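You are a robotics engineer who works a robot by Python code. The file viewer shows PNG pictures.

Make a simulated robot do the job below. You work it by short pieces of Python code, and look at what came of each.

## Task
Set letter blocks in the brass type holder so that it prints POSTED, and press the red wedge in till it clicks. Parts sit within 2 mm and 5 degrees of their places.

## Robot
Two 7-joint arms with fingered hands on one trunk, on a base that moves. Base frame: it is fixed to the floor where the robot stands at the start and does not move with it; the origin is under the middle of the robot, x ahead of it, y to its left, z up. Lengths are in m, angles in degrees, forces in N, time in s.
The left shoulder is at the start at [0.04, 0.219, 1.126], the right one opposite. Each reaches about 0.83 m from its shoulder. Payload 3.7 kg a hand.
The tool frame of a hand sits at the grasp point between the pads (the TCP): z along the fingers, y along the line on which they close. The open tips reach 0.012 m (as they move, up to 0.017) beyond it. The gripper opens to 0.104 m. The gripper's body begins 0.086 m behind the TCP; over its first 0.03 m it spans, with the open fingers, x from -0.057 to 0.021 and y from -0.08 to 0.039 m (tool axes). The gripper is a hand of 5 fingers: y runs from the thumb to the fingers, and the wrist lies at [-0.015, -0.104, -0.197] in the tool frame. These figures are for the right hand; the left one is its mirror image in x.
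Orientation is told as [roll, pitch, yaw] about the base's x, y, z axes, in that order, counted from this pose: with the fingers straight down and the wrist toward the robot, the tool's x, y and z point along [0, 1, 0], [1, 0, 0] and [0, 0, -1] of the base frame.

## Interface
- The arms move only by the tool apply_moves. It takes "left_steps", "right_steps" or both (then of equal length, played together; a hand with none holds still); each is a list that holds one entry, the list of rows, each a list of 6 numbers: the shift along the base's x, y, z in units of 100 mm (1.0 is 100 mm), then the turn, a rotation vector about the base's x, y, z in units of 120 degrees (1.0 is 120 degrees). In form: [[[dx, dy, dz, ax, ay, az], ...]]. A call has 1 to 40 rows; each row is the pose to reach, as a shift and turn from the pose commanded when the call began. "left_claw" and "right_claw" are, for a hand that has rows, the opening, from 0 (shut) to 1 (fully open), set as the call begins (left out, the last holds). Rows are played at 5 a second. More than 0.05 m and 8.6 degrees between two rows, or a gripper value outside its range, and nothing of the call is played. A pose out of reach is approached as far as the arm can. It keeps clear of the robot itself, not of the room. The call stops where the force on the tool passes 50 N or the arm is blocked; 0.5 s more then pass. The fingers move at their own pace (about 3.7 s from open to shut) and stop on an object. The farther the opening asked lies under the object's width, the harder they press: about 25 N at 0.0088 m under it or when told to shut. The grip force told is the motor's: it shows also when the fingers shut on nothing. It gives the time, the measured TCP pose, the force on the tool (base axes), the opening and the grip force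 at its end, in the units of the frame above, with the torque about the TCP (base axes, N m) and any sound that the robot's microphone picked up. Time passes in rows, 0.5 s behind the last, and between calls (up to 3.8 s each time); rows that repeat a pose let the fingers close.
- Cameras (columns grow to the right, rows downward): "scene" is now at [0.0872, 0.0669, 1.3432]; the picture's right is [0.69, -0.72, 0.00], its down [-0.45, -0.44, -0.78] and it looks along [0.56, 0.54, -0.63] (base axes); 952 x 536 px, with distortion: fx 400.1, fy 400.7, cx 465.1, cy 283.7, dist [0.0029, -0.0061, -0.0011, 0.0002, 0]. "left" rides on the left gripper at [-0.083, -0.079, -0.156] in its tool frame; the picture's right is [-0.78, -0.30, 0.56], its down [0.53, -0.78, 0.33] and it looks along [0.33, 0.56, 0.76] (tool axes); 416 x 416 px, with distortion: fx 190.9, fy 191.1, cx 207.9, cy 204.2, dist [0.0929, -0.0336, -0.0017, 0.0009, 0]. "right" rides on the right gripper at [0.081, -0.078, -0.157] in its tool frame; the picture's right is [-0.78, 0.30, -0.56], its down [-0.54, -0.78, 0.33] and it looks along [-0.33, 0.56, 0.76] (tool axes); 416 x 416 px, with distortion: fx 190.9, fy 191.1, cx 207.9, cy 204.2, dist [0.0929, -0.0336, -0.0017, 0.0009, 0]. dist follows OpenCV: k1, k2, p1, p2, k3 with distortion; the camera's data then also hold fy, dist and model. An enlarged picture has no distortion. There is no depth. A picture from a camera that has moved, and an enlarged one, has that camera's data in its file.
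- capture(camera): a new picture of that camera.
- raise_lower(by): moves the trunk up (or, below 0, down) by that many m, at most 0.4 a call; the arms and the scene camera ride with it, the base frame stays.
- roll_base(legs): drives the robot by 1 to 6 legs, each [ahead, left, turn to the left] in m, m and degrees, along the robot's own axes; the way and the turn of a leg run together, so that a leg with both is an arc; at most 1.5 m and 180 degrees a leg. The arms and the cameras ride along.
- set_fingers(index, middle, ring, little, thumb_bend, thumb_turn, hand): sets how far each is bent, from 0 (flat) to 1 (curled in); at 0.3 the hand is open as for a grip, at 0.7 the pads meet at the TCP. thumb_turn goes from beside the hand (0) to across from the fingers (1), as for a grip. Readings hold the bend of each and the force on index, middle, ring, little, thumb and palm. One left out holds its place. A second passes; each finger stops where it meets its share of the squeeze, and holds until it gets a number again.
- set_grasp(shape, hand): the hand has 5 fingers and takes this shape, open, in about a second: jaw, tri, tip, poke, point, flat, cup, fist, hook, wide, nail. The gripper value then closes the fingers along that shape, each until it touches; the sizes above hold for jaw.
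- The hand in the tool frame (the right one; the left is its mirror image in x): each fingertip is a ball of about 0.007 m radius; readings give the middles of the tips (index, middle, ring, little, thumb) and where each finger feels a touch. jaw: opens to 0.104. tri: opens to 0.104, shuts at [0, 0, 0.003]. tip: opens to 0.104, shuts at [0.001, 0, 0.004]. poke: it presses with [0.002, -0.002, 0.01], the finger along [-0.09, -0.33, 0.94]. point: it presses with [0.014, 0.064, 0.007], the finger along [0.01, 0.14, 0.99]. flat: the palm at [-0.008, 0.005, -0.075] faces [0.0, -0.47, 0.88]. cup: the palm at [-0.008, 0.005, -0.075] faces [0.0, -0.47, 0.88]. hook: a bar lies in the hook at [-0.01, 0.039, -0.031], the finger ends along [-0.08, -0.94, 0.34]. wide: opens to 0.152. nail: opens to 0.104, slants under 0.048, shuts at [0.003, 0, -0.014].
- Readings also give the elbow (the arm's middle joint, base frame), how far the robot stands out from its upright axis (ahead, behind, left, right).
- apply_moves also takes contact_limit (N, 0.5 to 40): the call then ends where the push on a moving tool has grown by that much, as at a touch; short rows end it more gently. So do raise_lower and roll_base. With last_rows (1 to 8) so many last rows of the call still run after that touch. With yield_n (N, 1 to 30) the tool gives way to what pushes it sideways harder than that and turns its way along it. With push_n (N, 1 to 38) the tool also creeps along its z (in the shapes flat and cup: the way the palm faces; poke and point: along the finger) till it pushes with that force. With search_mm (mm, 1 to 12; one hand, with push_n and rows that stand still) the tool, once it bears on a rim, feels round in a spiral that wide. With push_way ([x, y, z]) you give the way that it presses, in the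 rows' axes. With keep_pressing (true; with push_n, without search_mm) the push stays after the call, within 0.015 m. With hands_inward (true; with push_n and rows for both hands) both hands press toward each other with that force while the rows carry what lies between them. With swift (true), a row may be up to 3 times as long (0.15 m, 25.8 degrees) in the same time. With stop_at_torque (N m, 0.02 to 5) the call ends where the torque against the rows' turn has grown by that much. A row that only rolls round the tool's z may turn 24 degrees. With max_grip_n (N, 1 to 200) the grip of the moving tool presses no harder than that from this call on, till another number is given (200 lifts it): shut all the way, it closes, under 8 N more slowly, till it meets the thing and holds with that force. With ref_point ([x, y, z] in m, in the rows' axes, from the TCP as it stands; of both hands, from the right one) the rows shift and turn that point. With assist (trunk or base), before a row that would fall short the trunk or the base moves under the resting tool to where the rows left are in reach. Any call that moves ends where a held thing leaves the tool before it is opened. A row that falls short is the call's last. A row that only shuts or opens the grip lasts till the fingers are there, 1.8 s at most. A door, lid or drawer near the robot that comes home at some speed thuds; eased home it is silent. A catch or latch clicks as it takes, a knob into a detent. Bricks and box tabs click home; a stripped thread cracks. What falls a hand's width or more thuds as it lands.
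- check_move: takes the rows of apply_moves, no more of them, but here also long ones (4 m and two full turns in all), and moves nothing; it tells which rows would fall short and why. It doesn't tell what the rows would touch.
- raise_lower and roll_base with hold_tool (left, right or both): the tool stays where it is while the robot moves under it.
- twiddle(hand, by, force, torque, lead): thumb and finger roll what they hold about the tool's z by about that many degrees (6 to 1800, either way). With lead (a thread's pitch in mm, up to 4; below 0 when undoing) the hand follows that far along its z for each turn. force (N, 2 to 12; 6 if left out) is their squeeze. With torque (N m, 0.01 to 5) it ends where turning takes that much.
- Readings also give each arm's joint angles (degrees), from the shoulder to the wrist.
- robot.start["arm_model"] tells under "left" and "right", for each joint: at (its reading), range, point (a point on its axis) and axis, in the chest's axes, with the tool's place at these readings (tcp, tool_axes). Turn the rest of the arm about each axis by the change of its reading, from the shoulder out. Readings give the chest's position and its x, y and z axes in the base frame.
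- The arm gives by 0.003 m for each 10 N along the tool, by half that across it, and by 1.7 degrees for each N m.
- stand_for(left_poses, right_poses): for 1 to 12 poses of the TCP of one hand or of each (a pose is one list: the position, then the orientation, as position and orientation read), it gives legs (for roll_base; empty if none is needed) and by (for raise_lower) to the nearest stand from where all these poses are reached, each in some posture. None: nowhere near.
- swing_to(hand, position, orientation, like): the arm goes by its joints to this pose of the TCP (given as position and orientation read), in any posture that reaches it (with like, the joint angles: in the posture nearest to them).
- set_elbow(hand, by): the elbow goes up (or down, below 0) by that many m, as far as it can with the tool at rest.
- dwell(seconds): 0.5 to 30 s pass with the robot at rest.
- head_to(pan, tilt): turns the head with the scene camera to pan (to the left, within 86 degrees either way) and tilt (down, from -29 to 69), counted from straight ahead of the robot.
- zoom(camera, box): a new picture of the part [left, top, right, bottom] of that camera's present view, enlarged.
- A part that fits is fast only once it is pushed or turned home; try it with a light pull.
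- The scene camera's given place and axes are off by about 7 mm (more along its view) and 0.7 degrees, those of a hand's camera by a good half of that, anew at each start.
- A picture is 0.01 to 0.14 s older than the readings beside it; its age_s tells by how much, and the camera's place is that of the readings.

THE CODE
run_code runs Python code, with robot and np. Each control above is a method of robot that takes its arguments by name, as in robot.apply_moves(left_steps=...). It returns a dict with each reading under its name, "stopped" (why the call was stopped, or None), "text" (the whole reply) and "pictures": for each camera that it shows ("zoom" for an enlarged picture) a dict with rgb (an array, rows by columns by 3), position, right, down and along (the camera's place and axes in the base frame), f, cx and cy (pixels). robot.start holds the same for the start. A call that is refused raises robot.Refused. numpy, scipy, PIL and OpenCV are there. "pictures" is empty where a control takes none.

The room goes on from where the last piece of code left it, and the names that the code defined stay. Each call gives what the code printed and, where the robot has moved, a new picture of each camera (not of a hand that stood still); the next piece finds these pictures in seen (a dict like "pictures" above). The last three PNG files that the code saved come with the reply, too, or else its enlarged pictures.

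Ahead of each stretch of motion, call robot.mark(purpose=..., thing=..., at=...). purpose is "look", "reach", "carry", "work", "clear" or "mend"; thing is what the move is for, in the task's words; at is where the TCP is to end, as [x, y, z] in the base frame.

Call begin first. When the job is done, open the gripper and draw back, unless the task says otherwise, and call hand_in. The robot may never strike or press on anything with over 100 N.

Request:
begin()

```text
The code runs in /workdir/runs/start0.
clock: 0.0
left_position: [0.325, 0.4678, 1.2437]
left_orientation: [0.0, 0.0, 0.1]
left_contact_force: [0.4, -0.4, 0.0]
left_torque: [0.01, -0.02, 0.03]
left_width: 0.1033
left_grip_force: 0.1
left_shape: jaw
left_bend: [0.3, 0.3, 0.3, 0.3, 0.3, 0.97]
left_finger forces: [0.0, 0.1, 0.0, 0.0, 0.0, 0.1]
left_fingertips: [[-0.006, 0.0581, 0.0028], [0.0112, 0.0595, 0.0044], [0.0276, 0.0595, 0.0001], [0.043, 0.0571, -0.0193], [0.0001, -0.059, 0.0024]]
left_joint angles: [27.9, 115.4, 11.8, 93.5, 115.0, -90.1, 8.3]
left_elbow: [-0.0086, 0.5025, 1.258]
right_position: [0.4239, 0.0376, 1.2736]
right_orientation: [0.1, 0.1, 0.0]
right_contact_force: [-0.4, 0.4, 0.4]
right_torque: [0.0, 0.04, -0.01]
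right_width: 0.1037
right_grip_force: 0.0
right_shape: jaw
right_bend: [0.3, 0.3, 0.3, 0.3, 0.3, 0.97]
right_finger forces: [0.1, 0.0, 0.1, 0.0, 0.0, 0.0]
right_fingertips: [[0.0064, 0.0582, 0.0035], [-0.0104, 0.059, 0.0038], [-0.0278, 0.0584, 0.0003], [-0.0436, 0.0572, -0.019], [-0.0004, -0.0593, 0.0014]]
right_joint angles: [137.1, 8.0, -84.1, 76.4, -81.8, 99.3, -110.4]
right_elbow: [0.2558, -0.2441, 1.3581]
trunk travel left (down, up): [-0.363, 0.108]
robot x, y, heading: [-0.0015, -0.0001, -0.1]
stands out: [0.5, 0.367, 0.574, 0.306]
chest position: [0.0011, 0.0023, 1.1241]
chest axes: [[1.0, 0.0, -0.0005], [0.0, 1.0, -0.0022], [0.0005, 0.0022, 1.0]]
head pan, tilt: [43.9, 38.7]
at 0 s; pictures: scene, right, left
```

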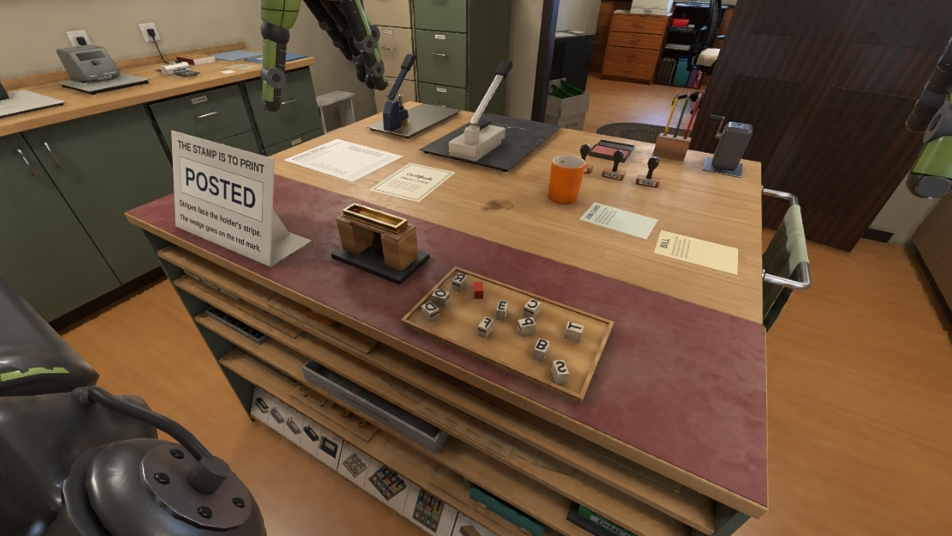

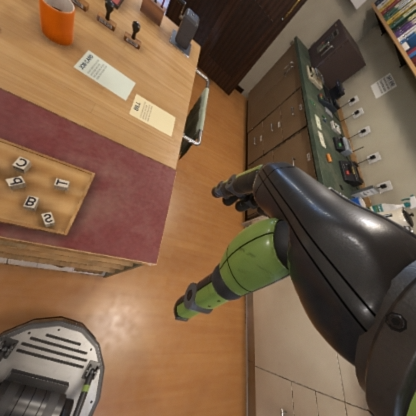

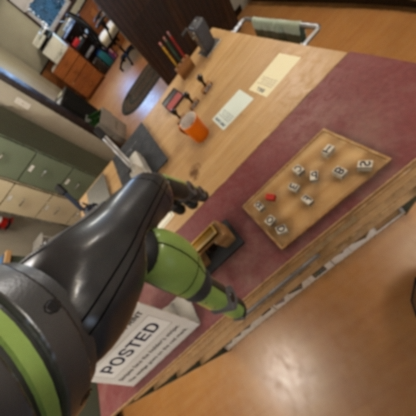

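```python
from PIL import Image
import cv2
print(robot.start.keys())
for k,v in robot.start['pictures'].items():
    print(k,{a:b for a,b in v.items() if a!='rgb'})
z1=robot.zoom(camera='scene',box=[320,180,440,300])
z2=robot.zoom(camera='scene',box=[400,250,520,350])
z3=robot.zoom(camera='scene',box=[490,280,610,400])
for z in (z1,z2,z3): print({a:b for a,b in z['pictures']['zoom'].items() if a!='rgb'}, z['pictures']['zoom']['rgb'].shape)
print(robot.start['arm_model'])
```

```text
dict_keys(['stopped', 'text', 'clock', 'left_position', 'left_orientation', 'left_contact_force', 'left_torque', 'left_width', 'left_grip_force', 'left_shape', 'left_bend', 'left_finger forces', 'left_fingertips', 'left_joint angles', 'left_elbow', 'right_position', 'right_orientation', 'right_contact_force', 'right_torque', 'right_width', 'right_grip_force', 'right_shape', 'right_bend', 'right_finger forces', 'right_fingertips', 'right_joint angles', 'right_elbow', 'trunk travel left (down, up)', 'robot x, y, heading', 'stands out', 'chest position', 'chest axes', 'head pan, tilt', 'pictures', 'arm_model'])
scene {'position': array([0.0872, 0.0669, 1.3432]), 'right': array([ 0.6937, -0.7203,  0.0012]), 'down': array([-0.4507, -0.4354, -0.7793]), 'along': array([ 0.5618,  0.54  , -0.6267]), 'f': 400.1, 'cx': 465.1, 'cy': 283.7, 'fy': 400.7, 'dist': array([ 0.0029, -0.0061, -0.0011,  0.0002,  0.    ]), 'model': 'radial', 'age_s': 0.044}
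right {'position': array([0.3461, 0.1192, 1.4309]), 'right': array([ 0.2965, -0.7764,  0.5563]), 'down': array([-0.7764, -0.5351, -0.3329]), 'along': array([ 0.5561, -0.3331, -0.7614]), 'f': 190.9, 'cx': 207.9, 'cy': 204.2, 'fy': 191.1, 'dist': array([ 0.0929, -0.0336, -0.0017,  0.0009,  0.    ]), 'model': 'radial', 'age_s': 0.026}
left {'position': array([0.2463, 0.3848, 1.3982]), 'right': array([-0.2931, -0.7784, -0.5552]), 'down': array([-0.7783,  0.5316, -0.3343]), 'along': array([ 0.5553,  0.3341, -0.7616]), 'f': 190.9, 'cx': 207.9, 'cy': 204.2, 'fy': 191.1, 'dist': array([ 0.0929, -0.0336, -0.0017,  0.0009,  0.    ]), 'model': 'radial', 'age_s': 0.039}
{'position': array([0.0872, 0.0669, 1.3432]), 'right': array([ 0.6937, -0.7203,  0.0012]), 'down': array([-0.4507, -0.4354, -0.7793]), 'along': array([ 0.5618,  0.54  , -0.6267]), 'f': 1793.4, 'cx': 857.5, 'cy': 463.5, 'age_s': 0.044} (537, 952, 3)
{'position': array([0.0872, 0.0669, 1.3432]), 'right': array([ 0.6937, -0.7203,  0.0012]), 'down': array([-0.4507, -0.4354, -0.7793]), 'along': array([ 0.5618,  0.54  , -0.6267]), 'f': 2150.9, 'cx': 503.4, 'cy': 180.6, 'age_s': 0.044} (537, 952, 3)
{'position': array([0.0872, 0.0669, 1.3432]), 'right': array([ 0.6937, -0.7203,  0.0012]), 'down': array([-0.4507, -0.4354, -0.7793]), 'along': array([ 0.5618,  0.54  , -0.6267]), 'f': 1790.8, 'cx': 95.8, 'cy': 16.4, 'age_s': 0.044} (537, 952, 3)
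{'left': {'at': [27.88, 115.41, 11.83, 93.51, 115.03, -90.06, 8.28], 'range': [[-66.0, 170.0], [-23.0, 147.0], [-147.0, 147.0], [2.0, 144.0], [-164.0, 164.0], [-115.0, 115.0], [-172.0, 172.0]], 'point': [[0.0394, 0.1481, 0.0009], [0.0394, 0.2167, 0.0011], [0.0203, 0.3025, 0.0374], [-0.0087, 0.5011, 0.1344], [0.0621, 0.5055, 0.1988], [0.2192, 0.4768, 0.3176], [0.2524, 0.4769, 0.2737]], 'axis': [[0.0, -1.0, -0.0022], [0.8837, -0.001, 0.4681], [0.2009, -0.9024, -0.3812], [0.5949, 0.4216, -0.6844], [-0.7891, 0.1444, -0.597], [-0.1132, -0.9895, -0.0896], [-0.6029, -0.0033, 0.7978]], 'slides': [False, False, False, False, False, False, False], 'tcp': [0.324, 0.4625, 0.1205], 'tool_axes': [[-0.0017, 1.0, 0.0029], [1.0, 0.0017, 0.0013], [0.0013, 0.0029, -1.0]]}, 'right': {'at': [137.08, 7.97, -84.09, 76.37, -81.85, 99.31, -110.39], 'range': [[-66.0, 170.0], [-23.0, 147.0], [-147.0, 147.0], [2.0, 144.0], [-164.0, 164.0], [-115.0, 115.0], [-172.0, 172.0]], 'point': [[0.0394, -0.1531, 0.0003], [0.0394, -0.2216, 0.0001], [0.1035, -0.235, 0.0691], [0.2536, -0.2464, 0.2336], [0.2832, -0.1672, 0.2787], [0.3183, 0.0167, 0.3463], [0.3514, 0.0169, 0.3023]], 'axis': [[0.0, -1.0, -0.0022], [0.7326, 0.0015, -0.6806], [0.6741, -0.1403, 0.7252], [-0.7385, -0.1035, 0.6663], [0.1767, 0.9239, 0.3393], [-0.7489, 0.3499, -0.5628], [0.6017, 0.0032, -0.7987]], 'slides': [False, False, False, False, False, False, False], 'tcp': [0.4227, 0.0325, 0.1491], 'tool_axes': [[-0.0006, 1.0, 0.0035], [1.0, 0.0006, -0.0002], [-0.0002, 0.0035, -1.0]]}}
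at 0 s; pictures: 002_zoom.png, 003_zoom.png, 004_zoom.png
```

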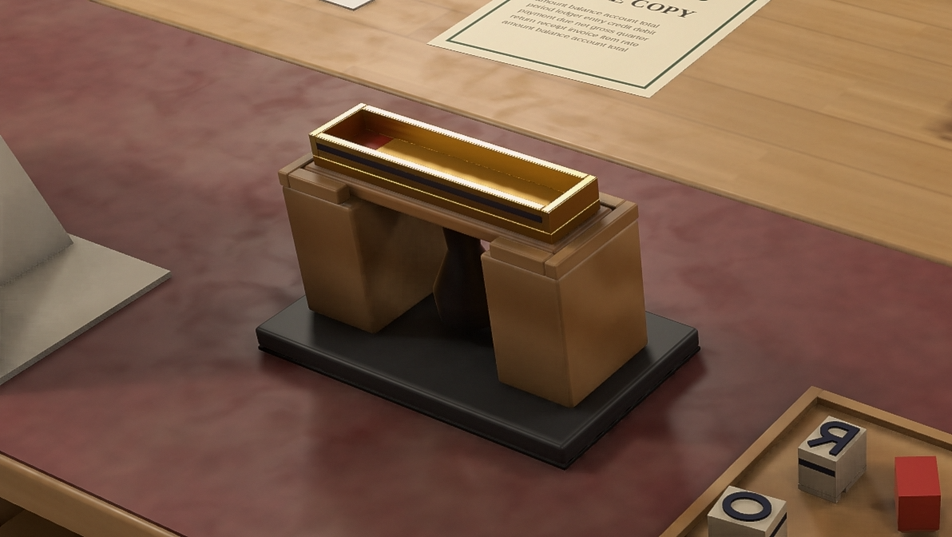

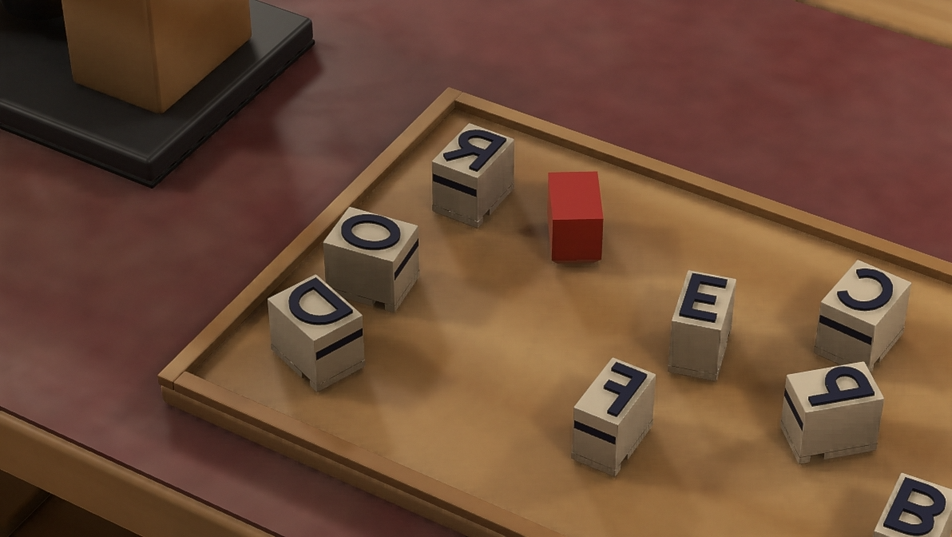

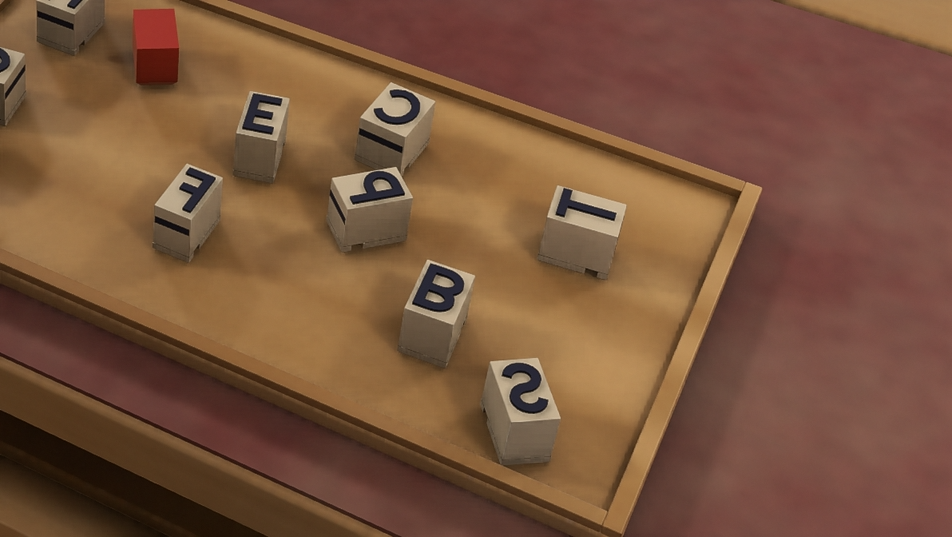

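```python
Z={}
def zoom(cam,box,name=None):
    r=robot.zoom(camera=cam,box=box)['pictures']['zoom']
    if name: Z[name]=r
    return r
zoom('scene',[160,120,320,280],'card')
zoom('scene',[330,190,430,246],'holder0')
zoom('left',[180,205,250,275],'lholder0')
for k in Z: print(k,Z[k]['f'],Z[k]['cx'],Z[k]['cy'],Z[k]['rgb'].shape)
```

```text
card 1343.9 1232.1 548.1 (537, 952, 3)
holder0 3808.7 1285.8 892.0 (537, 952, 3)
lholder0 1138.2 166.1 -3.2 (416, 416, 3)
at 0 s; pictures: 005_zoom.png, 006_zoom.png, 007_zoom.png
```

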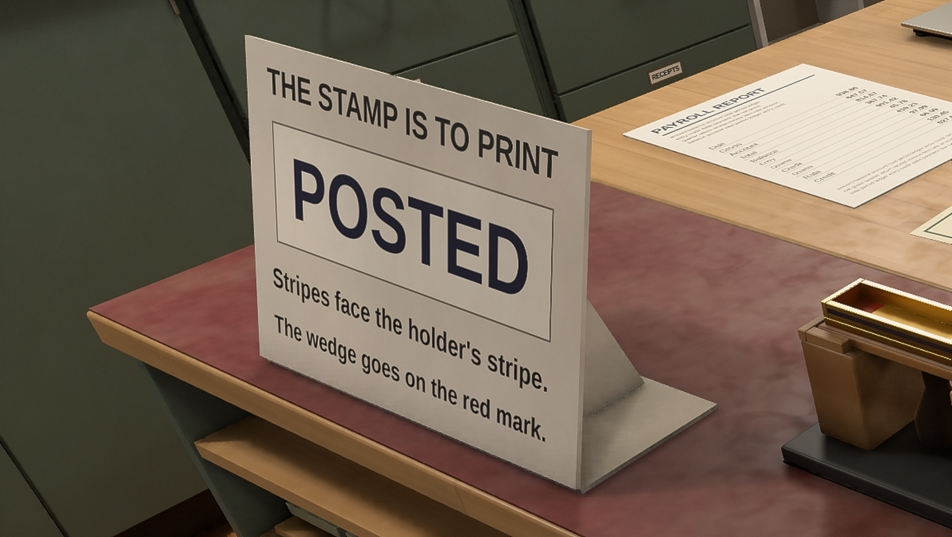

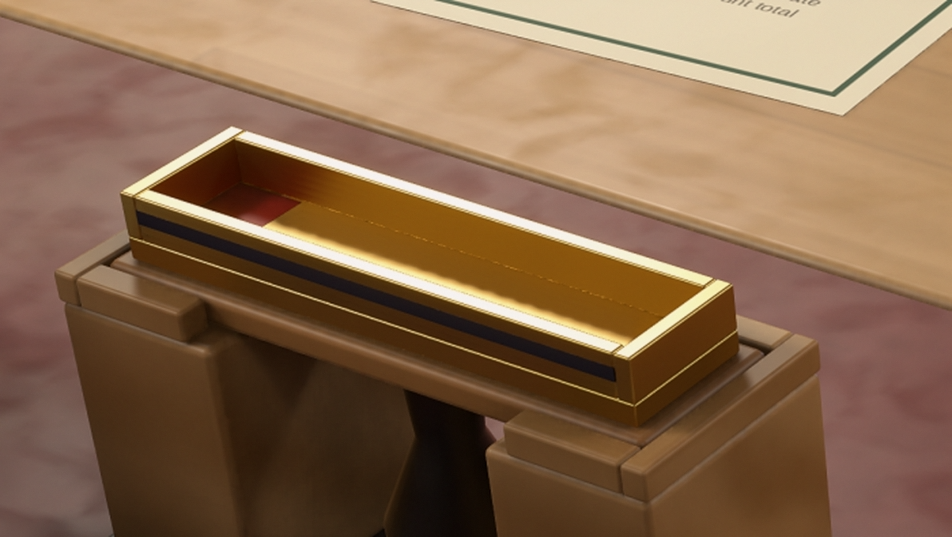

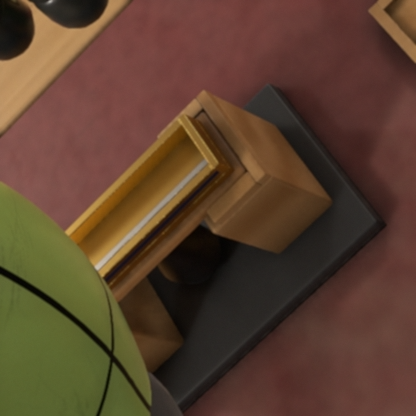

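```python
zoom('left',[245,175,315,245],'l0a')
zoom('left',[280,150,350,220],'l0b')
zoom('left',[310,125,380,195],'l0c')
```

```text
at 0 s; pictures: 008_zoom.png, 009_zoom.png, 010_zoom.png
```

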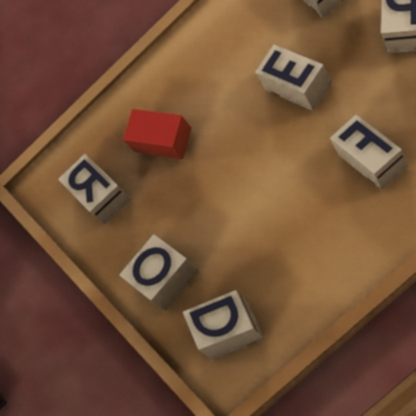

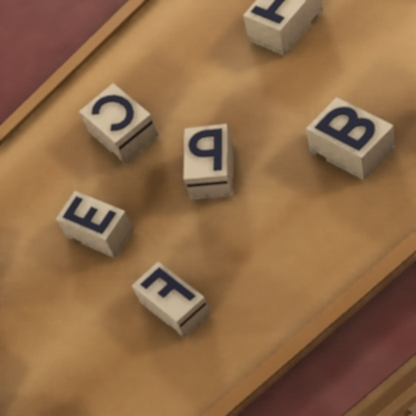

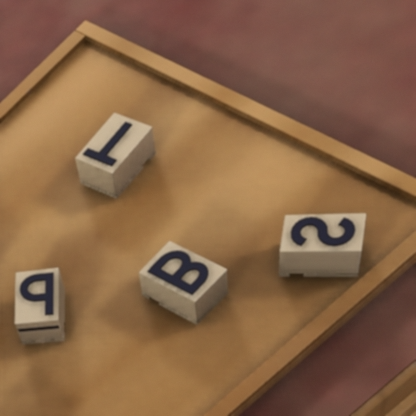

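```python
zoom('right',[0,150,80,230],'r0a')
zoom('scene',[410,268,500,325],'s0a')
zoom('scene',[470,292,560,343],'s0b')
```

```text
at 0 s; pictures: 011_zoom.png, 012_zoom.png, 013_zoom.png
```

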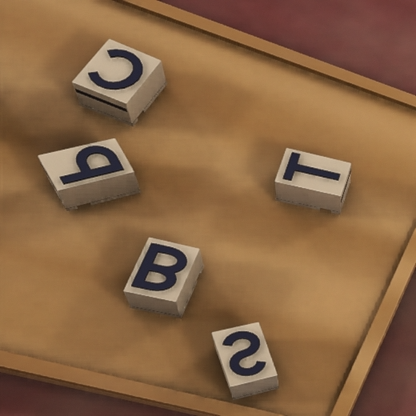

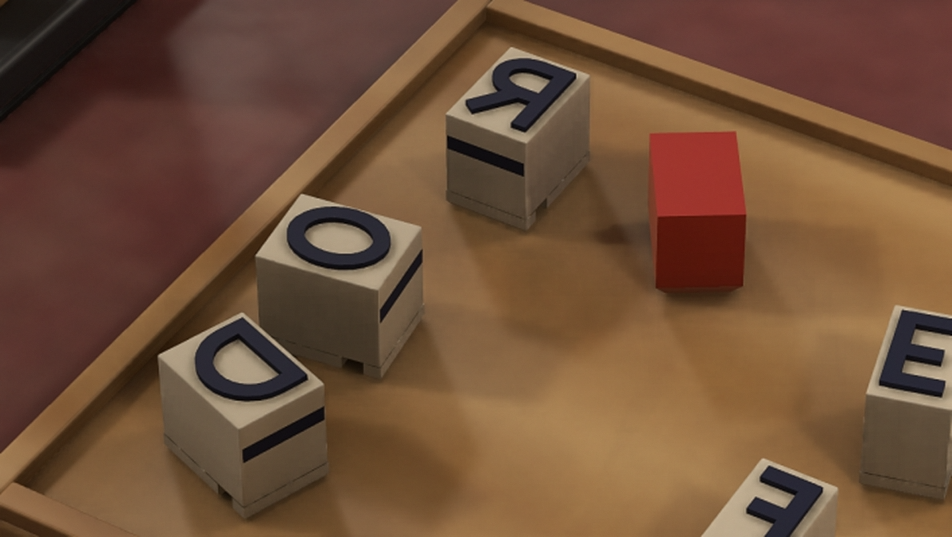

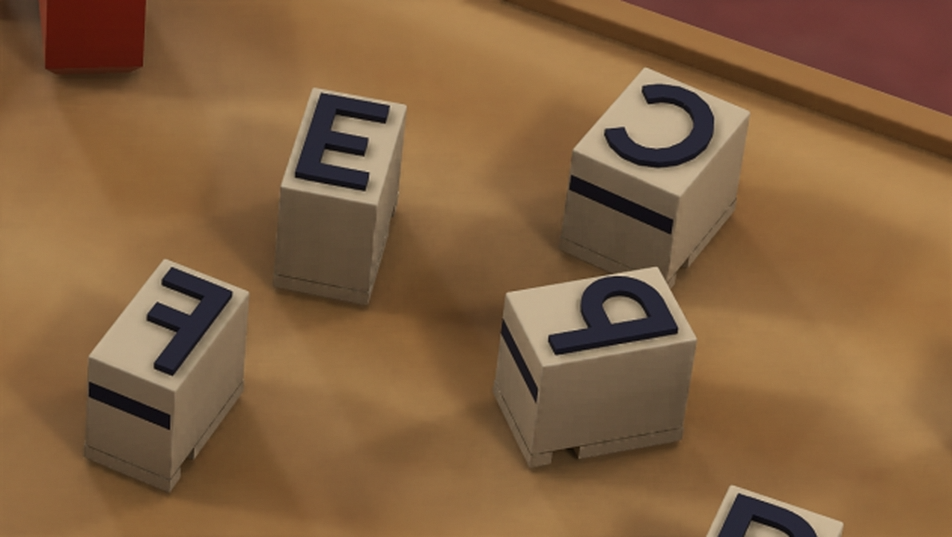

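```python
zoom('scene',[515,315,615,390],'s0c')
import os; print(os.listdir('.'))
```

```text
['now.json', '.link', '.new', '.mark', '.shown', 'printed.txt', 'pics']
at 0 s; pictures: 014_zoom.png
```

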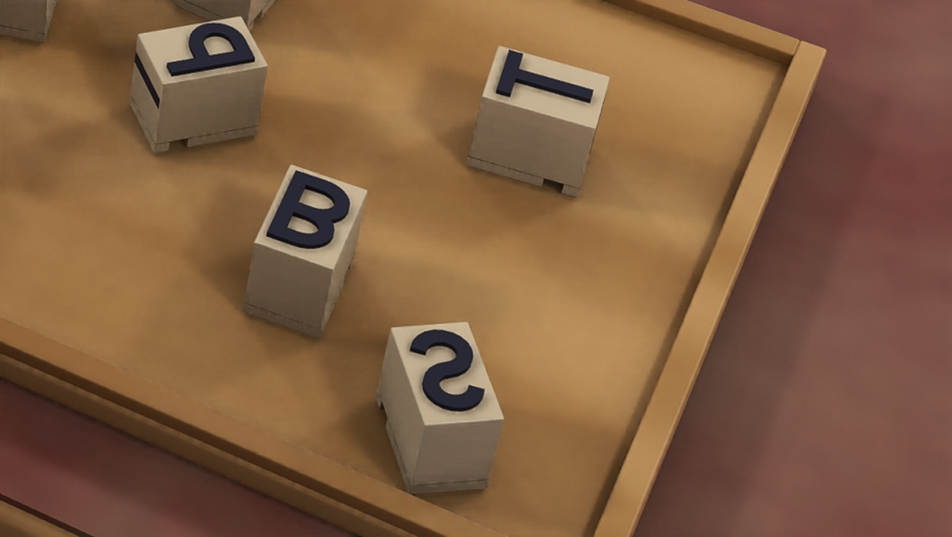

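```python
from scipy.spatial.transform import Rotation as Rot
from scipy.optimize import least_squares
np.set_printoptions(precision=4,suppress=True,linewidth=160)
def camR(p):
    M=np.array([p['right'],p['down'],p['along']]).T
    u,s,vt=np.linalg.svd(M); return u@vt
def ray(p,uv):
    if 'dist' in p:
        K=np.array([[p['f'],0,p['cx']],[0,p['fy'],p['cy']],[0,0,1]])
        x=cv2.undistortPoints(np.array([[uv]],float),K,np.array(p['dist'])).ravel()
    else: x=[(uv[0]-p['cx'])/p['f'],(uv[1]-p['cy'])/p['f']]
    d=camR(p)@np.array([x[0],x[1],1.]); return np.array(p['position']),d/np.linalg.norm(d)
def tri(obs):
    A=np.zeros((3,3));b=np.zeros(3);rs=[]
    for p,uv in obs:
        o,d=ray(p,uv);M=np.eye(3)-np.outer(d,d);A+=M;b+=M@o;rs.append((o,M))
    X=np.linalg.solve(A,b); return X,[round(float(np.linalg.norm(M@(X-o)))*1000,1) for o,M in rs]
def onz(p,uv,z):
    o,d=ray(p,uv); return o+d*(z-o[2])/d[2]
C0={
'O':{'s0a':[(302,194),(421,226),(378,290),(256,254)],'l0a':[(120,273),(154,234),(187,262),(153,302)]},
'D':{'s0a':[(243,313),(324,383),(241,429),(158,355)],'l0a':[(183,312),(237,290),(250,327),(197,349)]},
'W':{'s0a':[(650,134),(736,131),(746,214),(657,216)],'l0a':[(124,138),(133,109),(181,115),(173,147)]},
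'E':{'s0b':[(314,88),(406,104),(376,205),(280,187)],'l0a':[(256,72),(273,44),(323,64),(305,93)]},
'P':{'s0b':[(505,293),(659,267),(696,338),(541,369)],'l0b':[(183,179),(184,127),(226,124),(227,175)],'r0a':[(38,155),(116,138),(133,170),(54,189)]},
'T':{'s0c':[(499,46),(610,76),(596,128),(483,96)],'l0c':[(76,158),(115,112),(152,125),(114,171)],'r0a':[(285,144),(353,162),(344,197),(275,179)]},
'S':{'s0c':[(390,328),(468,322),(504,418),(425,424)],'l0c':[(281,252),(284,214),(366,213),(363,251)],'r0a':[(212,331),(259,321),(277,376),(229,387)]},
}
for k,v in C0.items():
    for i in range(4):
        print(k,i,*tri([(Z[n],c[i]) for n,c in v.items()]))
print(tri([(Z['holder0'],(733,284)),(Z['lholder0'],(188,115))]))
print(tri([(Z['holder0'],(631,360)),(Z['lholder0'],(221,164))]))
```

```text
O 0 [0.4439 0.4666 0.9077] [9.1, 9.1]
O 1 [0.4525 0.445  0.9074] [8.6, 8.6]
O 2 [0.4348 0.4388 0.9062] [7.8, 7.8]
O 3 [0.4255 0.4599 0.9079] [8.2, 8.2]
D 0 [0.4153 0.4514 0.9059] [8.8, 8.8]
D 1 [0.4122 0.4274 0.9065] [8.8, 8.8]
D 2 [0.3964 0.431  0.9038] [9.0, 9.0]
D 3 [0.3983 0.4542 0.9051] [9.1, 9.1]
W 0 [0.5019 0.4347 0.9066] [8.6, 8.6]
W 1 [0.5133 0.4242 0.9063] [7.9, 7.9]
W 2 [0.498  0.4077 0.9047] [8.1, 8.1]
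W 3 [0.4857 0.4182 0.9056] [8.2, 8.2]
E 0 [0.4963 0.3709 0.906 ] [7.8, 7.8]
E 1 [0.504  0.3584 0.9056] [7.8, 7.8]
E 2 [0.4831 0.347  0.9051] [7.9, 7.9]
E 3 [0.4753 0.3598 0.9057] [7.9, 7.9]
P 0 [0.4867 0.3245 0.9026] [9.6, 7.6, 7.1]
P 1 [0.5075 0.3113 0.9027] [9.5, 7.5, 7.0]
P 2 [0.4989 0.2984 0.9024] [9.3, 7.4, 7.4]
P 3 [0.4776 0.3111 0.903 ] [9.7, 7.9, 7.7]
T 0 [0.5398 0.2656 0.9024] [9.3, 7.4, 8.4]
T 1 [0.5491 0.2425 0.9015] [8.9, 7.0, 7.4]
T 2 [0.5335 0.2362 0.9008] [9.0, 7.1, 6.5]
T 3 [0.5239 0.259  0.9027] [9.5, 7.5, 7.9]
S 0 [0.4568 0.2372 0.8997] [9.0, 7.5, 7.0]
S 1 [0.4693 0.2271 0.8994] [8.9, 7.5, 6.6]
S 2 [0.4531 0.2085 0.8993] [8.5, 7.3, 6.1]
S 3 [0.4407 0.2187 0.9   ] [8.6, 7.4, 6.6]
(array([0.4798, 0.5802, 0.982 ]), [8.1, 8.1])
(array([0.4511, 0.5746, 0.9798]), [8.4, 8.4])
at 0 s; pictures: none, as the robot has not moved
```

```python
AM=robot.start['arm_model']
R0=np.array([[0,1,0],[1,0,0],[0,0,-1.]]).T
def oriR(o): return Rot.from_euler('xyz',o,degrees=True).as_matrix()@R0
def Rori(R): return Rot.from_matrix(R@R0.T).as_euler('xyz',degrees=True)
CH=np.array(robot.start['chest position'])
def rodr(a,t):
    K=np.array([[0,-a[2],a[1]],[a[2],0,-a[0]],[-a[1],a[0],0]]); return np.eye(3)+np.sin(t)*K+(1-np.cos(t))*K@K
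_AM={h:(np.array(AM[h]['at']),np.array(AM[h]['point']),np.array([np.array(a)/np.linalg.norm(a) for a in AM[h]['axis']]),np.array(AM[h]['tcp']),np.array(AM[h]['tool_axes']).T,np.array(AM[h]['range'])) for h in AM}
def fk(h,q,ch=None,full=False):
    ch=CH if ch is None else ch
    at,P,A,tcp,TA,rg=_AM[h]; R=np.eye(3);t=np.zeros(3);pts=[];axs=[]
    for i in range(7):
        pts.append(R@P[i]+t+ch);axs.append(R@A[i])
        Ri=rodr(A[i],np.radians(q[i]-at[i])); t=R@(P[i]-Ri@P[i])+t; R=R@Ri
    if full: return R@tcp+t+ch,R@TA,np.array(pts),np.array(axs)
    return R@tcp+t+ch,R@TA
def ik(h,p,R,q0,ch=None,it=60):
    rg=_AM[h][5]; q=np.array(q0,float)
    for k in range(it):
        x,Rx,pts,axs=fk(h,q,ch,True)
        e=np.r_[p-x,0.3*Rot.from_matrix(R@Rx.T).as_rotvec()]
        if np.linalg.norm(e)<2e-4: break
        J=np.vstack([np.cross(axs,x-pts).T,0.3*axs.T])
        for rep in range(2):
            dq=J.T@np.linalg.solve(J@J.T+1e-4*np.eye(6),e)
            bl=((q<=rg[:,0]+1e-6)&(dq<0))|((q>=rg[:,1]-1e-6)&(dq>0))
            if not bl.any(): break
            J[:,bl]=0
        dq=np.degrees(dq); dq*=min(1,25/np.abs(dq).max())
        q=np.clip(q+dq,rg[:,0],rg[:,1])
    return q,np.linalg.norm(e)
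def margin(h,q): rg=_AM[h][5]; return np.minimum(q-rg[:,0],rg[:,1]-q).min()
rng=np.random.default_rng(0)
def bestik(h,p,R,ch=None,n=25,sign=None):
    rg=_AM[h][5];best=None
    for i in range(n):
        q0=rg[:,0]+(rg[:,1]-rg[:,0])*(0.1+0.8*rng.random(7))
        q,e=ik(h,np.array(p),R,q0,ch,40)
        if e<1e-3 and (sign is None or q[5]*sign>0):
            m=margin(h,q)
            if best is None or m>best[0]: best=(m,q)
    return best
rough={'P':([0.493,0.311,0.90],-32),'O':([0.439,0.453,0.90],112),'S':([0.455,0.223,0.9],-131),'T':([0.537,0.251,0.9],112),'E':([0.49,0.359,0.9],-152),'D':([0.405,0.441,0.9],83),'W':([0.5,0.421,0.9],45),'H':([0.455,0.63,0.99],12)}
import time;t0=time.time()
for dz in (0,0.1):
  for k,(p,y) in rough.items():
    for yy in (y,y+180):
        b=bestik('left',p,oriR([0,0,yy]),CH+[0,0,dz])
        print(dz,k,yy,None if b is None else (round(b[0]),np.round(b[1])))
print(time.time()-t0)
```

```text
0 P -32 (40, array([ 84.,  73., -88., 104.,  88., -50.,  -0.]))
0 P 148 (3, array([ 101.,   31., -117.,   66.,  -73.,  112.,   -2.]))
0 O 112 (12, array([  51.,  -11.,   39.,   94.,  -79., -103.,   48.]))
0 O 292 (39, array([ 78.,  78., -81.,  77., -56.,  76., 105.]))
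0 S -131 (26, array([ 105.,   42., -121.,   78.,  -37.,   82.,   71.]))
0 S 49 (24, array([ 112.,   40., -122.,  120.,   66.,  -89.,  129.]))
0 T 112 (15, array([ 107.,   18., -129.,   68.,  102., -100.,  152.]))
0 T 292 (37, array([ 68.,  52., -61.,  81., -79.,  72., 135.]))
0 E -152 (8, array([ 104.,   34., -139.,   46.,  146., -104., -152.]))
0 E 28 (30, array([  63.,   68.,  -63.,  114., -133.,   83., -109.]))
0 D 83 (22, array([-39., 125.,  17., 116.,  74., -79., 134.]))
0 D 263 (27, array([  98.,   75., -107.,   75.,  131.,  -88., -101.]))
0 W 45 (34, array([ 88.,  70., -93., 106.,  51., -81.,  85.]))
0 W 225 (3, array([  96.,   33., -139.,   22.,  -28.,  112.,   29.]))
0 H 12 (51, array([106.,  87., -95.,  74.,  89., -64.,  -2.]))
0 H 192 None
0.1 P -32 (44, array([  80.,   69., -101.,  100.,   83.,  -33.,    0.]))
0.1 P 148 (8, array([  85.,   30., -109.,   60.,  -84.,  107.,   -3.]))
0.1 O 112 (19, array([  91.,   57., -115.,   89., -110.,   96.,  -32.]))
0.1 O 292 (40, array([ 56.,  74., -70.,  71., 124., -67., -84.]))
0.1 S -131 (29, array([ 76.,  43., -90.,  72., -61.,  86.,  74.]))
0.1 S 49 (19, array([  81.,   42., -105.,  114., -135.,   96.,  -53.]))
0.1 T 112 (17, array([  91.,   19., -119.,   63.,  -91.,   98.,  -25.]))
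0.1 T 292 (49, array([ 72.,  51., -86.,  76., -67.,  53., 123.]))
0.1 E -152 (16, array([  89.,   32., -131.,   38.,  -40.,   99.,   24.]))
0.1 E 28 (33, array([ 26.,  54., -31., 109.,  27., -82.,  61.]))
0.1 D 83 (11, array([ 26., -12.,  35., 111., -50., -92.,  31.]))
0.1 D 263 (32, array([  81.,   71., -103.,   69.,  132.,  -78., -110.]))
0.1 W 45 (43, array([ 70.,  67., -89., 101.,  41., -72.,  92.]))
0.1 W 225 None
0.1 H 12 (60, array([ 48.,  87., -53.,  74.,  91., -48.,  -2.]))
0.1 H 192 None
4.510881662368774
at 0 s; pictures: none, as the robot has not moved
```

```python
cmd_p=np.array(robot.start['left_position']); cmd_R=oriR(robot.start['left_orientation'])
def rows_from(poses,p0=None,R0_=None):
    p0=cmd_p if p0 is None else p0; Rs=cmd_R if R0_ is None else R0_
    out=[];prev=np.zeros(3)
    for p,R in poses:
        rv=Rot.from_matrix(R@Rs.T).as_rotvec()
        n=np.linalg.norm(rv)
        if n>1e-6:
            alt=rv*(1-2*np.pi/n)
            if np.linalg.norm(alt-prev)<np.linalg.norm(rv-prev): rv=alt
        prev=rv
        out.append([float(v) for v in np.r_[(np.array(p)-p0)*10,np.degrees(rv)/120]])
    return out
def chk(k,off=np.zeros(3),yy=None):
    p,y=rough[k]; y=y if yy is None else yy; p=np.array(p)+off; H=np.array(rough['H'][0])+off
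    way=[(H+[0,0,.04],12),((H+p)/2+[0,0,0.08],(12+y)/2),(p+[0,0,.06],y),(p,y),(p+[0,0,.06],y),((H+p)/2+[0,0,0.08],(12+y)/2),(H+[0,0,.04],12),(H,12)]
    r=robot.check_move(left_steps=[rows_from([(a,oriR([0,0,b])) for a,b in way])])
    return r
for dz in (0,-0.1):
  for k in 'POSTEDW':
    r=chk(k,np.array([0,0,dz])); print(dz,k,r['text'])
print(r.keys())
```

```text
0 P every row is in reach
left fingertips at the last pose, as now bent (base frame): [[0.513, 0.635, 0.987], [0.51, 0.652, 0.986], [0.508, 0.669, 0.99], [0.501, 0.683, 1.009], [0.397, 0.617, 0.988]]
0 O every row is in reach
left fingertips at the last pose, as now bent (base frame): [[0.513, 0.635, 0.987], [0.51, 0.652, 0.986], [0.508, 0.669, 0.99], [0.501, 0.683, 1.009], [0.397, 0.617, 0.988]]
0 S every row is in reach
left fingertips at the last pose, as now bent (base frame): [[0.513, 0.635, 0.987], [0.51, 0.652, 0.986], [0.508, 0.669, 0.99], [0.501, 0.683, 1.009], [0.397, 0.617, 0.988]]
0 T left hand would fall short: row 3, 4, 5, 6 (row 3: joint 1, 2 at its end (1 is at the shoulder); short by 0.061 m and 14.0 degrees; another posture of the arm reaches the last pose; with assist the robot looks for a place from which the rows are in reach)
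left fingertips at the last pose, as now bent (base frame): [[0.513, 0.635, 0.987], [0.51, 0.652, 0.986], [0.508, 0.669, 0.99], [0.501, 0.683, 1.009], [0.397, 0.617, 0.988]]
0 E left hand would fall short: row 3, 4, 5 (row 3: joint 1, 2 at its end (1 is at the shoulder); short by 0.01 m and 6.0 degrees; another posture of the arm reaches the last pose; with assist the robot looks for a place from which the rows are in reach)
left fingertips at the last pose, as now bent (base frame): [[0.513, 0.635, 0.987], [0.51, 0.652, 0.986], [0.508, 0.669, 0.99], [0.501, 0.683, 1.009], [0.397, 0.617, 0.988]]
0 D every row is in reach
left fingertips at the last pose, as now bent (base frame): [[0.513, 0.635, 0.987], [0.51, 0.652, 0.986], [0.508, 0.669, 0.99], [0.501, 0.683, 1.009], [0.397, 0.617, 0.988]]
0 W every row is in reach
left fingertips at the last pose, as now bent (base frame): [[0.513, 0.635, 0.987], [0.51, 0.652, 0.986], [0.508, 0.669, 0.99], [0.501, 0.683, 1.009], [0.397, 0.617, 0.988]]
-0.1 P every row is in reach
left fingertips at the last pose, as now bent (base frame): [[0.513, 0.635, 0.887], [0.51, 0.652, 0.886], [0.508, 0.669, 0.89], [0.501, 0.683, 0.909], [0.397, 0.617, 0.888]]
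-0.1 O every row is in reach
left fingertips at the last pose, as now bent (base frame): [[0.513, 0.635, 0.887], [0.51, 0.652, 0.886], [0.508, 0.669, 0.89], [0.501, 0.683, 0.909], [0.397, 0.617, 0.888]]
-0.1 S every row is in reach
left fingertips at the last pose, as now bent (base frame): [[0.513, 0.635, 0.887], [0.51, 0.652, 0.886], [0.508, 0.669, 0.89], [0.501, 0.683, 0.909], [0.397, 0.617, 0.888]]
-0.1 T every row is in reach
left fingertips at the last pose, as now bent (base frame): [[0.513, 0.635, 0.887], [0.51, 0.652, 0.886], [0.508, 0.669, 0.89], [0.501, 0.683, 0.909], [0.397, 0.617, 0.888]]
-0.1 E every row is in reach
left fingertips at the last pose, as now bent (base frame): [[0.513, 0.635, 0.887], [0.51, 0.652, 0.886], [0.508, 0.669, 0.89], [0.501, 0.683, 0.909], [0.397, 0.617, 0.888]]
-0.1 D every row is in reach
left fingertips at the last pose, as now bent (base frame): [[0.513, 0.635, 0.887], [0.51, 0.652, 0.886], [0.508, 0.669, 0.89], [0.501, 0.683, 0.909], [0.397, 0.617, 0.888]]
-0.1 W every row is in reach
left fingertips at the last pose, as now bent (base frame): [[0.513, 0.635, 0.887], [0.51, 0.652, 0.886], [0.508, 0.669, 0.89], [0.501, 0.683, 0.909], [0.397, 0.617, 0.888]]
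dict_keys(['stopped', 'text', 'every row is in reach', 'left fingertips at the last pose, as now bent (base frame)', 'pictures'])
at 0 s; pictures: scene
```

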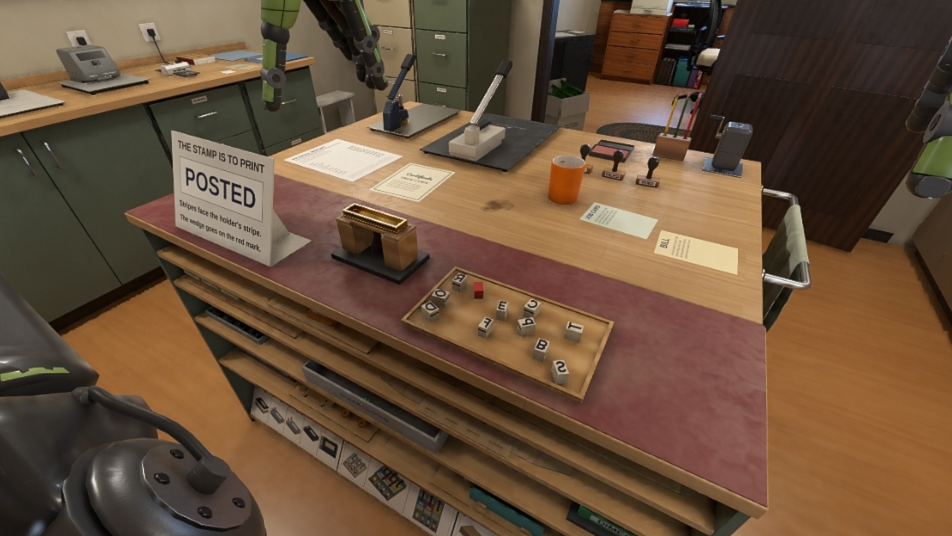

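```python
def proj(p,X):
    X=np.atleast_2d(X); c=(X-np.array(p['position']))@camR(p)
    if 'dist' in p:
        K=np.array([[p['f'],0,p['cx']],[0,p['fy'],p['cy']],[0,0,1]])
        return cv2.projectPoints(c,np.zeros(3),np.zeros(3),K,np.array(p['dist']))[0].reshape(-1,2)
    return np.c_[p['f']*c[:,0]/c[:,2]+p['cx'],p['f']*c[:,1]/c[:,2]+p['cy']]
def tips(r,h='left'): return np.array(r[h+'_position'])+np.array(r[h+'_fingertips'])@oriR(r[h+'_orientation']).T
S0=robot.start
print(proj(S0['pictures']['scene'],tips(S0)),proj(S0['pictures']['scene'],tips(S0,'right')),proj(S0['pictures']['left'],tips(S0)))
zoom('scene',[250,45,400,125],'s0tips')
zoom('left',[200,275,270,345],'l0thumb')
zoom('left',[155,160,225,230],'l0fing')
for n in ('s0tips','l0thumb','l0fing'): print(n,proj(Z[n],tips(S0)),Z[n]['f'])
```

```text
[[393.4537  79.5042]
 [385.1175  78.4121]
 [375.9049  72.0131]
 [363.6823  51.3143]
 [291.7536  98.4194]] [[ 916.6152  110.2324]
 [ 950.7481  116.4196]
 [ 992.7805  117.4668]
 [1056.0417   89.6213]
 [ 925.9498  160.3268]] [[196.8767 193.0539]
 [186.4902 200.6105]
 [174.1425 206.6776]
 [153.102  209.9264]
 [228.5771 304.3692]]
s0tips [[910.2797 233.7171]
 [857.4372 226.8226]
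 [799.0371 186.4027]
 [721.5314  55.6024]
 [265.296  353.3133]] 2539.2
l0thumb [[ -19.2761 -481.0283]
 [ -82.0572 -435.3543]
 [-156.434  -398.6967]
 [-282.1048 -379.1515]
 [ 169.6378  179.7383]] 1155.4
l0fing [[248.0664 195.7225]
 [186.0787 240.8193]
 [112.6417 277.0137]
 [-11.4411 296.312 ]
 [434.5931 848.1394]] 1140.8
at 0 s; pictures: 030_zoom.png, 031_zoom.png, 032_zoom.png
```

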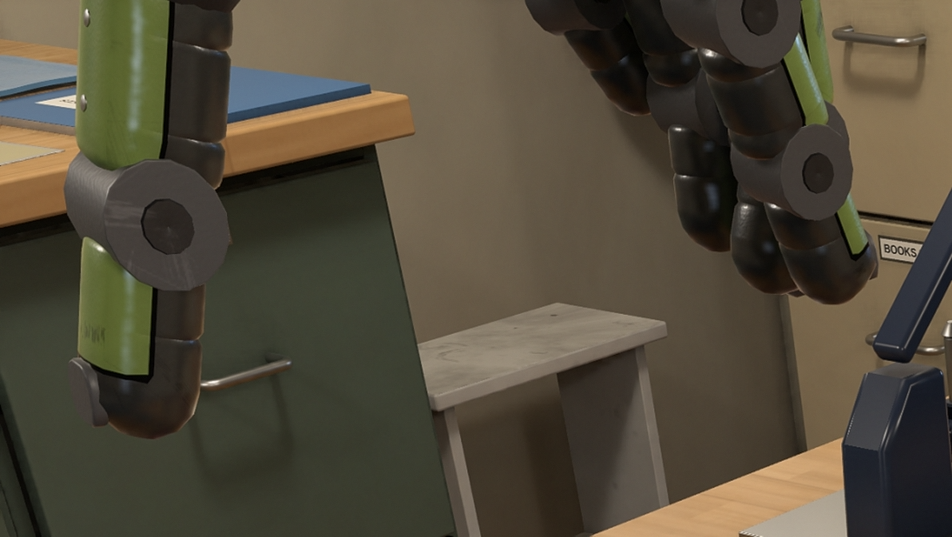

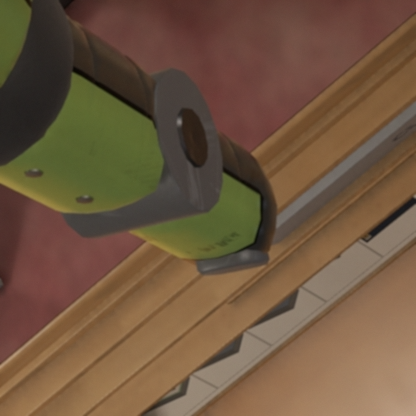

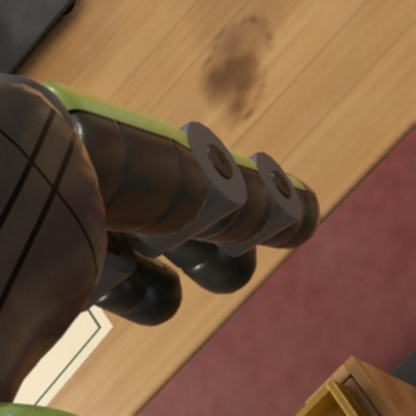

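```python
for n in Z:
    Z[n]['cam']={'l':'left','r':'right'}.get(n[0],'scene'); Z[n]['pid']=0
_zoom=zoom; PID=0
def zoom(cam,box,name):
    r=robot.zoom(camera=cam,box=[float(b) for b in box])['pictures']['zoom']; r['cam']=cam; r['pid']=PID; Z[name]=r; return r
PAR={}; PRI={}
def addpar(n,v,s=None):
    PAR[n]=np.array(v,float)
    if s is not None: PRI[n]=(np.array(v,float),np.array(s,float))
addpar('cam_scene',np.zeros(6),[.008]*3+[np.radians(.7)]*3)
addpar('cam_left',np.zeros(6),[.004]*3+[np.radians(.4)]*3)
addpar('cam_right',np.zeros(6),[.004]*3+[np.radians(.4)]*3)
addpar('blk',[0.024,0.903,0.020],[.005,.05,.005]) # L, ztop, H
def cc(p,P=None):
    P=PAR if P is None else P
    d=P['cam_'+p['cam']].copy(); k='n_%s_%d'%(p['cam'],p['pid'])
    if k in P: d=d+P[k]
    if '_R' not in p: p['_R']=camR(p)
    R=p['_R']; return np.array(p['position'])+R@d[:3],R@cv2.Rodrigues(d[3:])[0]
def cproj(p,X,P=None):
    o,R=cc(p,P); c=(np.atleast_2d(X)-o)@R
    if 'dist' in p:
        K=np.array([[p['f'],0,p['cx']],[0,p['fy'],p['cy']],[0,0,1]])
        return cv2.projectPoints(c,np.zeros(3),np.zeros(3),K,np.array(p['dist']))[0].reshape(-1,2)
    return np.c_[p['f']*c[:,0]/c[:,2]+p['cx'],p['f']*c[:,1]/c[:,2]+p['cy']]
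def cal(p):
    o,R=cc(p); q={k:v for k,v in p.items() if k!='_R'}; q.update(position=o,right=R[:,0],down=R[:,1],along=R[:,2]); return q
SG=np.array([[-1,-1],[-1,1],[1,1],[1,-1.]])
def bcorn(k,P=None):
    P=PAR if P is None else P
    x,y,a,w=P['b_'+k]; L,zt,H=P['wdg'] if k=='W' else P['blk']
    u=np.array([np.cos(a),np.sin(a),0]);v=np.array([-np.sin(a),np.cos(a),0])
    T=np.array([x,y,zt])+SG[:,:1]*L/2*u+SG[:,1:]*w/2*v
    return np.vstack([T,T-[0,0,H]])
addpar('wdg',[0.024,0.903,0.020],[.005,.05,.005])
OBS=[] # (picture name, function P->points, uv, sigma)
for k,v in C0.items():
    X=np.array([tri([(Z[n],c[i]) for n,c in v.items()])[0] for i in range(4)])
    addpar('b_'+k,[*X.mean(0)[:2],np.radians(rough[k][1]),0.016])
    M=bcorn(k)[:4]; idx=[int(np.argmin(np.linalg.norm(M[:,:2]-x[:2],axis=1))) for x in X]; assert len(set(idx))==4
    for n,c in v.items(): OBS.append((n,(lambda P,k=k,idx=idx:bcorn(k,P)[idx]),np.array(c,float),1.5 if n[0]=='s' else 1.0))
T0=tips(S0)
OBS.append(('s0tips',lambda P:T0[[0,1,2,4]],np.array([(831,264),(772,254),(717,211),(150,390)],float),5))
OBS.append(('l0fing',lambda P:T0[[0,1,2]],np.array([(284,215),(221,259),(148,292)],float),4))
OBS.append(('l0thumb',lambda P:T0[[4]],np.array([(222,215)],float),8))
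EOBS={} # name-> (picture, function P->(A,B) edge ends per sample, uv, sigma)
def resid(P,obs,eobs,names):
    r=[]
    for n,f,uv,s in obs: r.append(((cproj(Z[n],f(P),P)-uv)/s).ravel())
    for n,f,uv,s in eobs:
        A,B=f(P); a=cproj(Z[n],A,P);b=cproj(Z[n],B,P);d=b-a;d/=np.linalg.norm(d,axis=1)[:,None]
        r.append(((uv-a)[:,0]*d[:,1]-(uv-a)[:,1]*d[:,0])/s)
    for n in names:
        if n in PRI: r.append((P[n]-PRI[n][0])/PRI[n][1])
    return np.concatenate(r)
def solve(names=None,obs=None,eobs=None,show=True):
    obs=OBS if obs is None else obs; eobs=list(EOBS.values()) if eobs is None else eobs
    for n,*_ in obs+eobs:
        k='n_%s_%d'%(Z[n]['cam'],Z[n]['pid'])
        if k not in PAR: addpar(k,np.zeros(6),[.0004]*3+[np.radians(.06)]*3)
    names=list(PAR) if names is None else names
    sz=np.cumsum([0]+[len(PAR[n]) for n in names])
    def un(x):
        P=dict(PAR); P.update({n:x[sz[i]:sz[i+1]] for i,n in enumerate(names)}); return P
    s=least_squares(lambda x:resid(un(x),obs,eobs,names),np.concatenate([PAR[n] for n in names]),x_scale='jac',loss='soft_l1',f_scale=2.5)
    PAR.update(un(s.x)); sd=np.sqrt(np.diag(np.linalg.pinv(s.jac.T@s.jac)))
    if show:
        print('rms',np.sqrt(np.mean(s.fun**2)))
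        for i,n in enumerate(names):
            if not n.startswith('n_') or show==2: print(n,PAR[n],'+-',sd[sz[i]:sz[i+1]])
solve()
for n,f,uv,s in OBS: print(n,np.round(cproj(Z[n],f(PAR))-uv,1).tolist())
```

```text
rms 0.8158849264153822
cam_scene [ 0.0075 -0.0132  0.0116 -0.0031  0.0102 -0.0023] +- [0.0026 0.0019 0.0026 0.0033 0.0048 0.0031]
cam_left [-0.0071 -0.0051 -0.0019 -0.0071  0.001   0.0032] +- [0.0012 0.0011 0.0014 0.0038 0.0047 0.0037]
cam_right [-0.0016  0.0005  0.0067 -0.0049  0.0032  0.0014] +- [0.0028 0.0029 0.0025 0.0052 0.0054 0.0046]
blk [0.0241 0.9093 0.02  ] +- [0.0002 0.0029 0.005 ]
wdg [0.0238 0.9075 0.02  ] +- [0.0004 0.003  0.005 ]
b_O [0.4509 0.4539 1.9336 0.0191] +- [0.002  0.0015 0.0107 0.0004]
b_D [0.416  0.4415 1.4491 0.0175] +- [0.0018 0.0014 0.0096 0.0003]
b_W [0.5114 0.4223 0.8015 0.0159] +- [0.0025 0.0015 0.0102 0.0003]
b_E [ 0.5     0.3595 -2.6532  0.0147] +- [0.0024 0.0014 0.009  0.0002]
b_P [ 0.4974  0.3085 -0.5716  0.0156] +- [0.0024 0.0014 0.0084 0.0002]
b_T [0.54   0.2486 1.9413 0.0167] +- [0.0028 0.0017 0.0098 0.0003]
b_S [ 0.4588  0.2211 -2.2808  0.0156] +- [0.0023 0.0017 0.0083 0.0002]
s0a [[-0.3, -1.0], [1.5, 1.0], [-0.7, 1.5], [-1.4, 2.1]]
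l0a [[-0.8, 1.7], [0.2, 0.1], [-0.0, -3.0], [-2.0, -1.5]]
s0a [[-0.6, -1.6], [0.6, 1.0], [-0.1, -0.7], [1.4, -1.3]]
l0a [[-0.4, 0.2], [-1.1, 0.6], [2.6, 0.9], [1.0, 0.1]]
s0a [[0.2, -0.5], [-0.3, 0.9], [-0.4, -0.1], [0.8, -0.4]]
l0a [[-0.4, 1.4], [-0.0, -0.6], [0.9, -0.1], [-0.5, -0.3]]
s0b [[-0.7, -0.8], [-0.3, 0.5], [0.1, 0.6], [1.2, 0.2]]
l0a [[-0.8, -0.3], [0.7, 0.2], [0.3, 0.5], [-0.7, -0.2]]
s0b [[0.5, -0.1], [-1.3, 0.4], [0.2, 1.1], [0.4, -3.4]]
l0b [[1.0, -0.0], [1.4, 0.9], [0.7, -0.6], [-1.1, 0.4]]
r0a [[-1.1, -0.7], [-1.0, -0.7], [0.4, 0.5], [2.0, -0.1]]
s0c [[-0.8, -0.3], [-0.2, 0.2], [0.7, 0.1], [0.0, 0.4]]
l0c [[-0.3, -0.6], [-0.4, -0.6], [0.7, 0.2], [-1.3, 1.2]]
r0a [[2.2, 2.7], [-0.5, -0.2], [-1.6, -2.3], [0.8, 1.4]]
s0c [[0.4, -1.2], [-0.5, -0.9], [0.3, 0.9], [-0.4, 1.0]]
l0c [[-0.9, -0.7], [1.6, 0.4], [0.9, -0.3], [-1.2, -0.2]]
r0a [[-1.0, 0.7], [-0.4, 0.3], [0.1, -1.0], [0.6, -0.2]]
s0tips [[-2.3, -1.1], [3.5, 0.3], [-0.9, 0.6], [-2.2, -0.4]]
l0fing [[-0.1, -0.4], [0.3, -0.4], [0.3, 2.5]]
l0thumb [[-1.9, -16.3]]
at 0 s; pictures: none, as the robot has not moved
```

```python
LOG=[]
def rep(r,full=False):
    global PID,last
    PID+=1; last=r; LOG.append((PID,cmd_p.copy(),cmd_R.copy(),{k:v for k,v in r.items() if k!='pictures'}))
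    if full: print(r['text']); return
    print('pid',PID,'stopped:',r['stopped'],'| cmd',cmd_p,Rori(cmd_R))
    for k,v in r.items():
        if k.startswith('right') or k in('text','pictures','stopped','stands out','chest axes','head pan, tilt','trunk travel left (down, up)'): continue
        print('  ',k,v)
robot.mark(purpose='reach',thing='letter block P',at=[0.497,0.309,0.908])
r=robot.raise_lower(by=0.1)
r=robot.set_grasp(shape='tip',hand='left')
cmd_p=np.array(r['left_position']); cmd_R=oriR(r['left_orientation'])
rep(r,True)
```

```text
clock: 2.7
left_position: [0.3263, 0.4673, 1.3421]
left_orientation: [0.0, 0.0, 0.1]
left_contact_force: [-0.1, 0.7, 0.3]
left_torque: [0.0, -0.01, 0.01]
left_width: 0.1015
left_grip_force: 0.0
left_shape: tip
left_bend: [0.31, 0.9, 0.93, 0.93, 0.3, 0.97]
left_finger forces: [0.0, 0.0, 0.0, 0.1, 0.0, 0.1]
left_fingertips: [[-0.0001, 0.0556, 0.0021], [0.0087, -0.0051, -0.0432], [0.0252, -0.0075, -0.0516], [0.0364, -0.0089, -0.0565], [0.0001, -0.059, 0.0024]]
left_joint angles: [27.8, 115.5, 12.0, 93.3, 115.1, -90.2, 8.3]
left_elbow: [-0.0093, 0.5047, 1.3573]
right_position: [0.4248, 0.038, 1.3725]
right_orientation: [0.0, 0.1, 0.0]
right_contact_force: [-0.2, 0.3, 0.2]
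right_torque: [-0.02, 0.02, -0.02]
right_width: 0.1037
right_grip_force: 0.0
right_shape: jaw
right_bend: [0.3, 0.3, 0.3, 0.3, 0.3, 0.97]
right_finger forces: [0.0, 0.0, 0.0, 0.0, 0.0, 0.0]
right_fingertips: [[0.0064, 0.0582, 0.0035], [-0.0104, 0.059, 0.0038], [-0.0278, 0.0584, 0.0003], [-0.0436, 0.0572, -0.019], [-0.0004, -0.0593, 0.0014]]
right_joint angles: [137.2, 7.9, -84.1, 76.2, -81.7, 99.4, -110.5]
right_elbow: [0.254, -0.2443, 1.4589]
trunk travel left (down, up): [-0.463, 0.008]
robot x, y, heading: [-0.0015, -0.0001, -0.1]
stands out: [0.501, 0.297, 0.574, 0.305]
chest position: [0.0011, 0.0026, 1.2263]
chest axes: [[1.0, 0.0, -0.001], [0.0, 1.0, -0.0022], [0.001, 0.0022, 1.0]]
head pan, tilt: [43.9, 38.7]
at 3 s; pictures: scene, right, left
```

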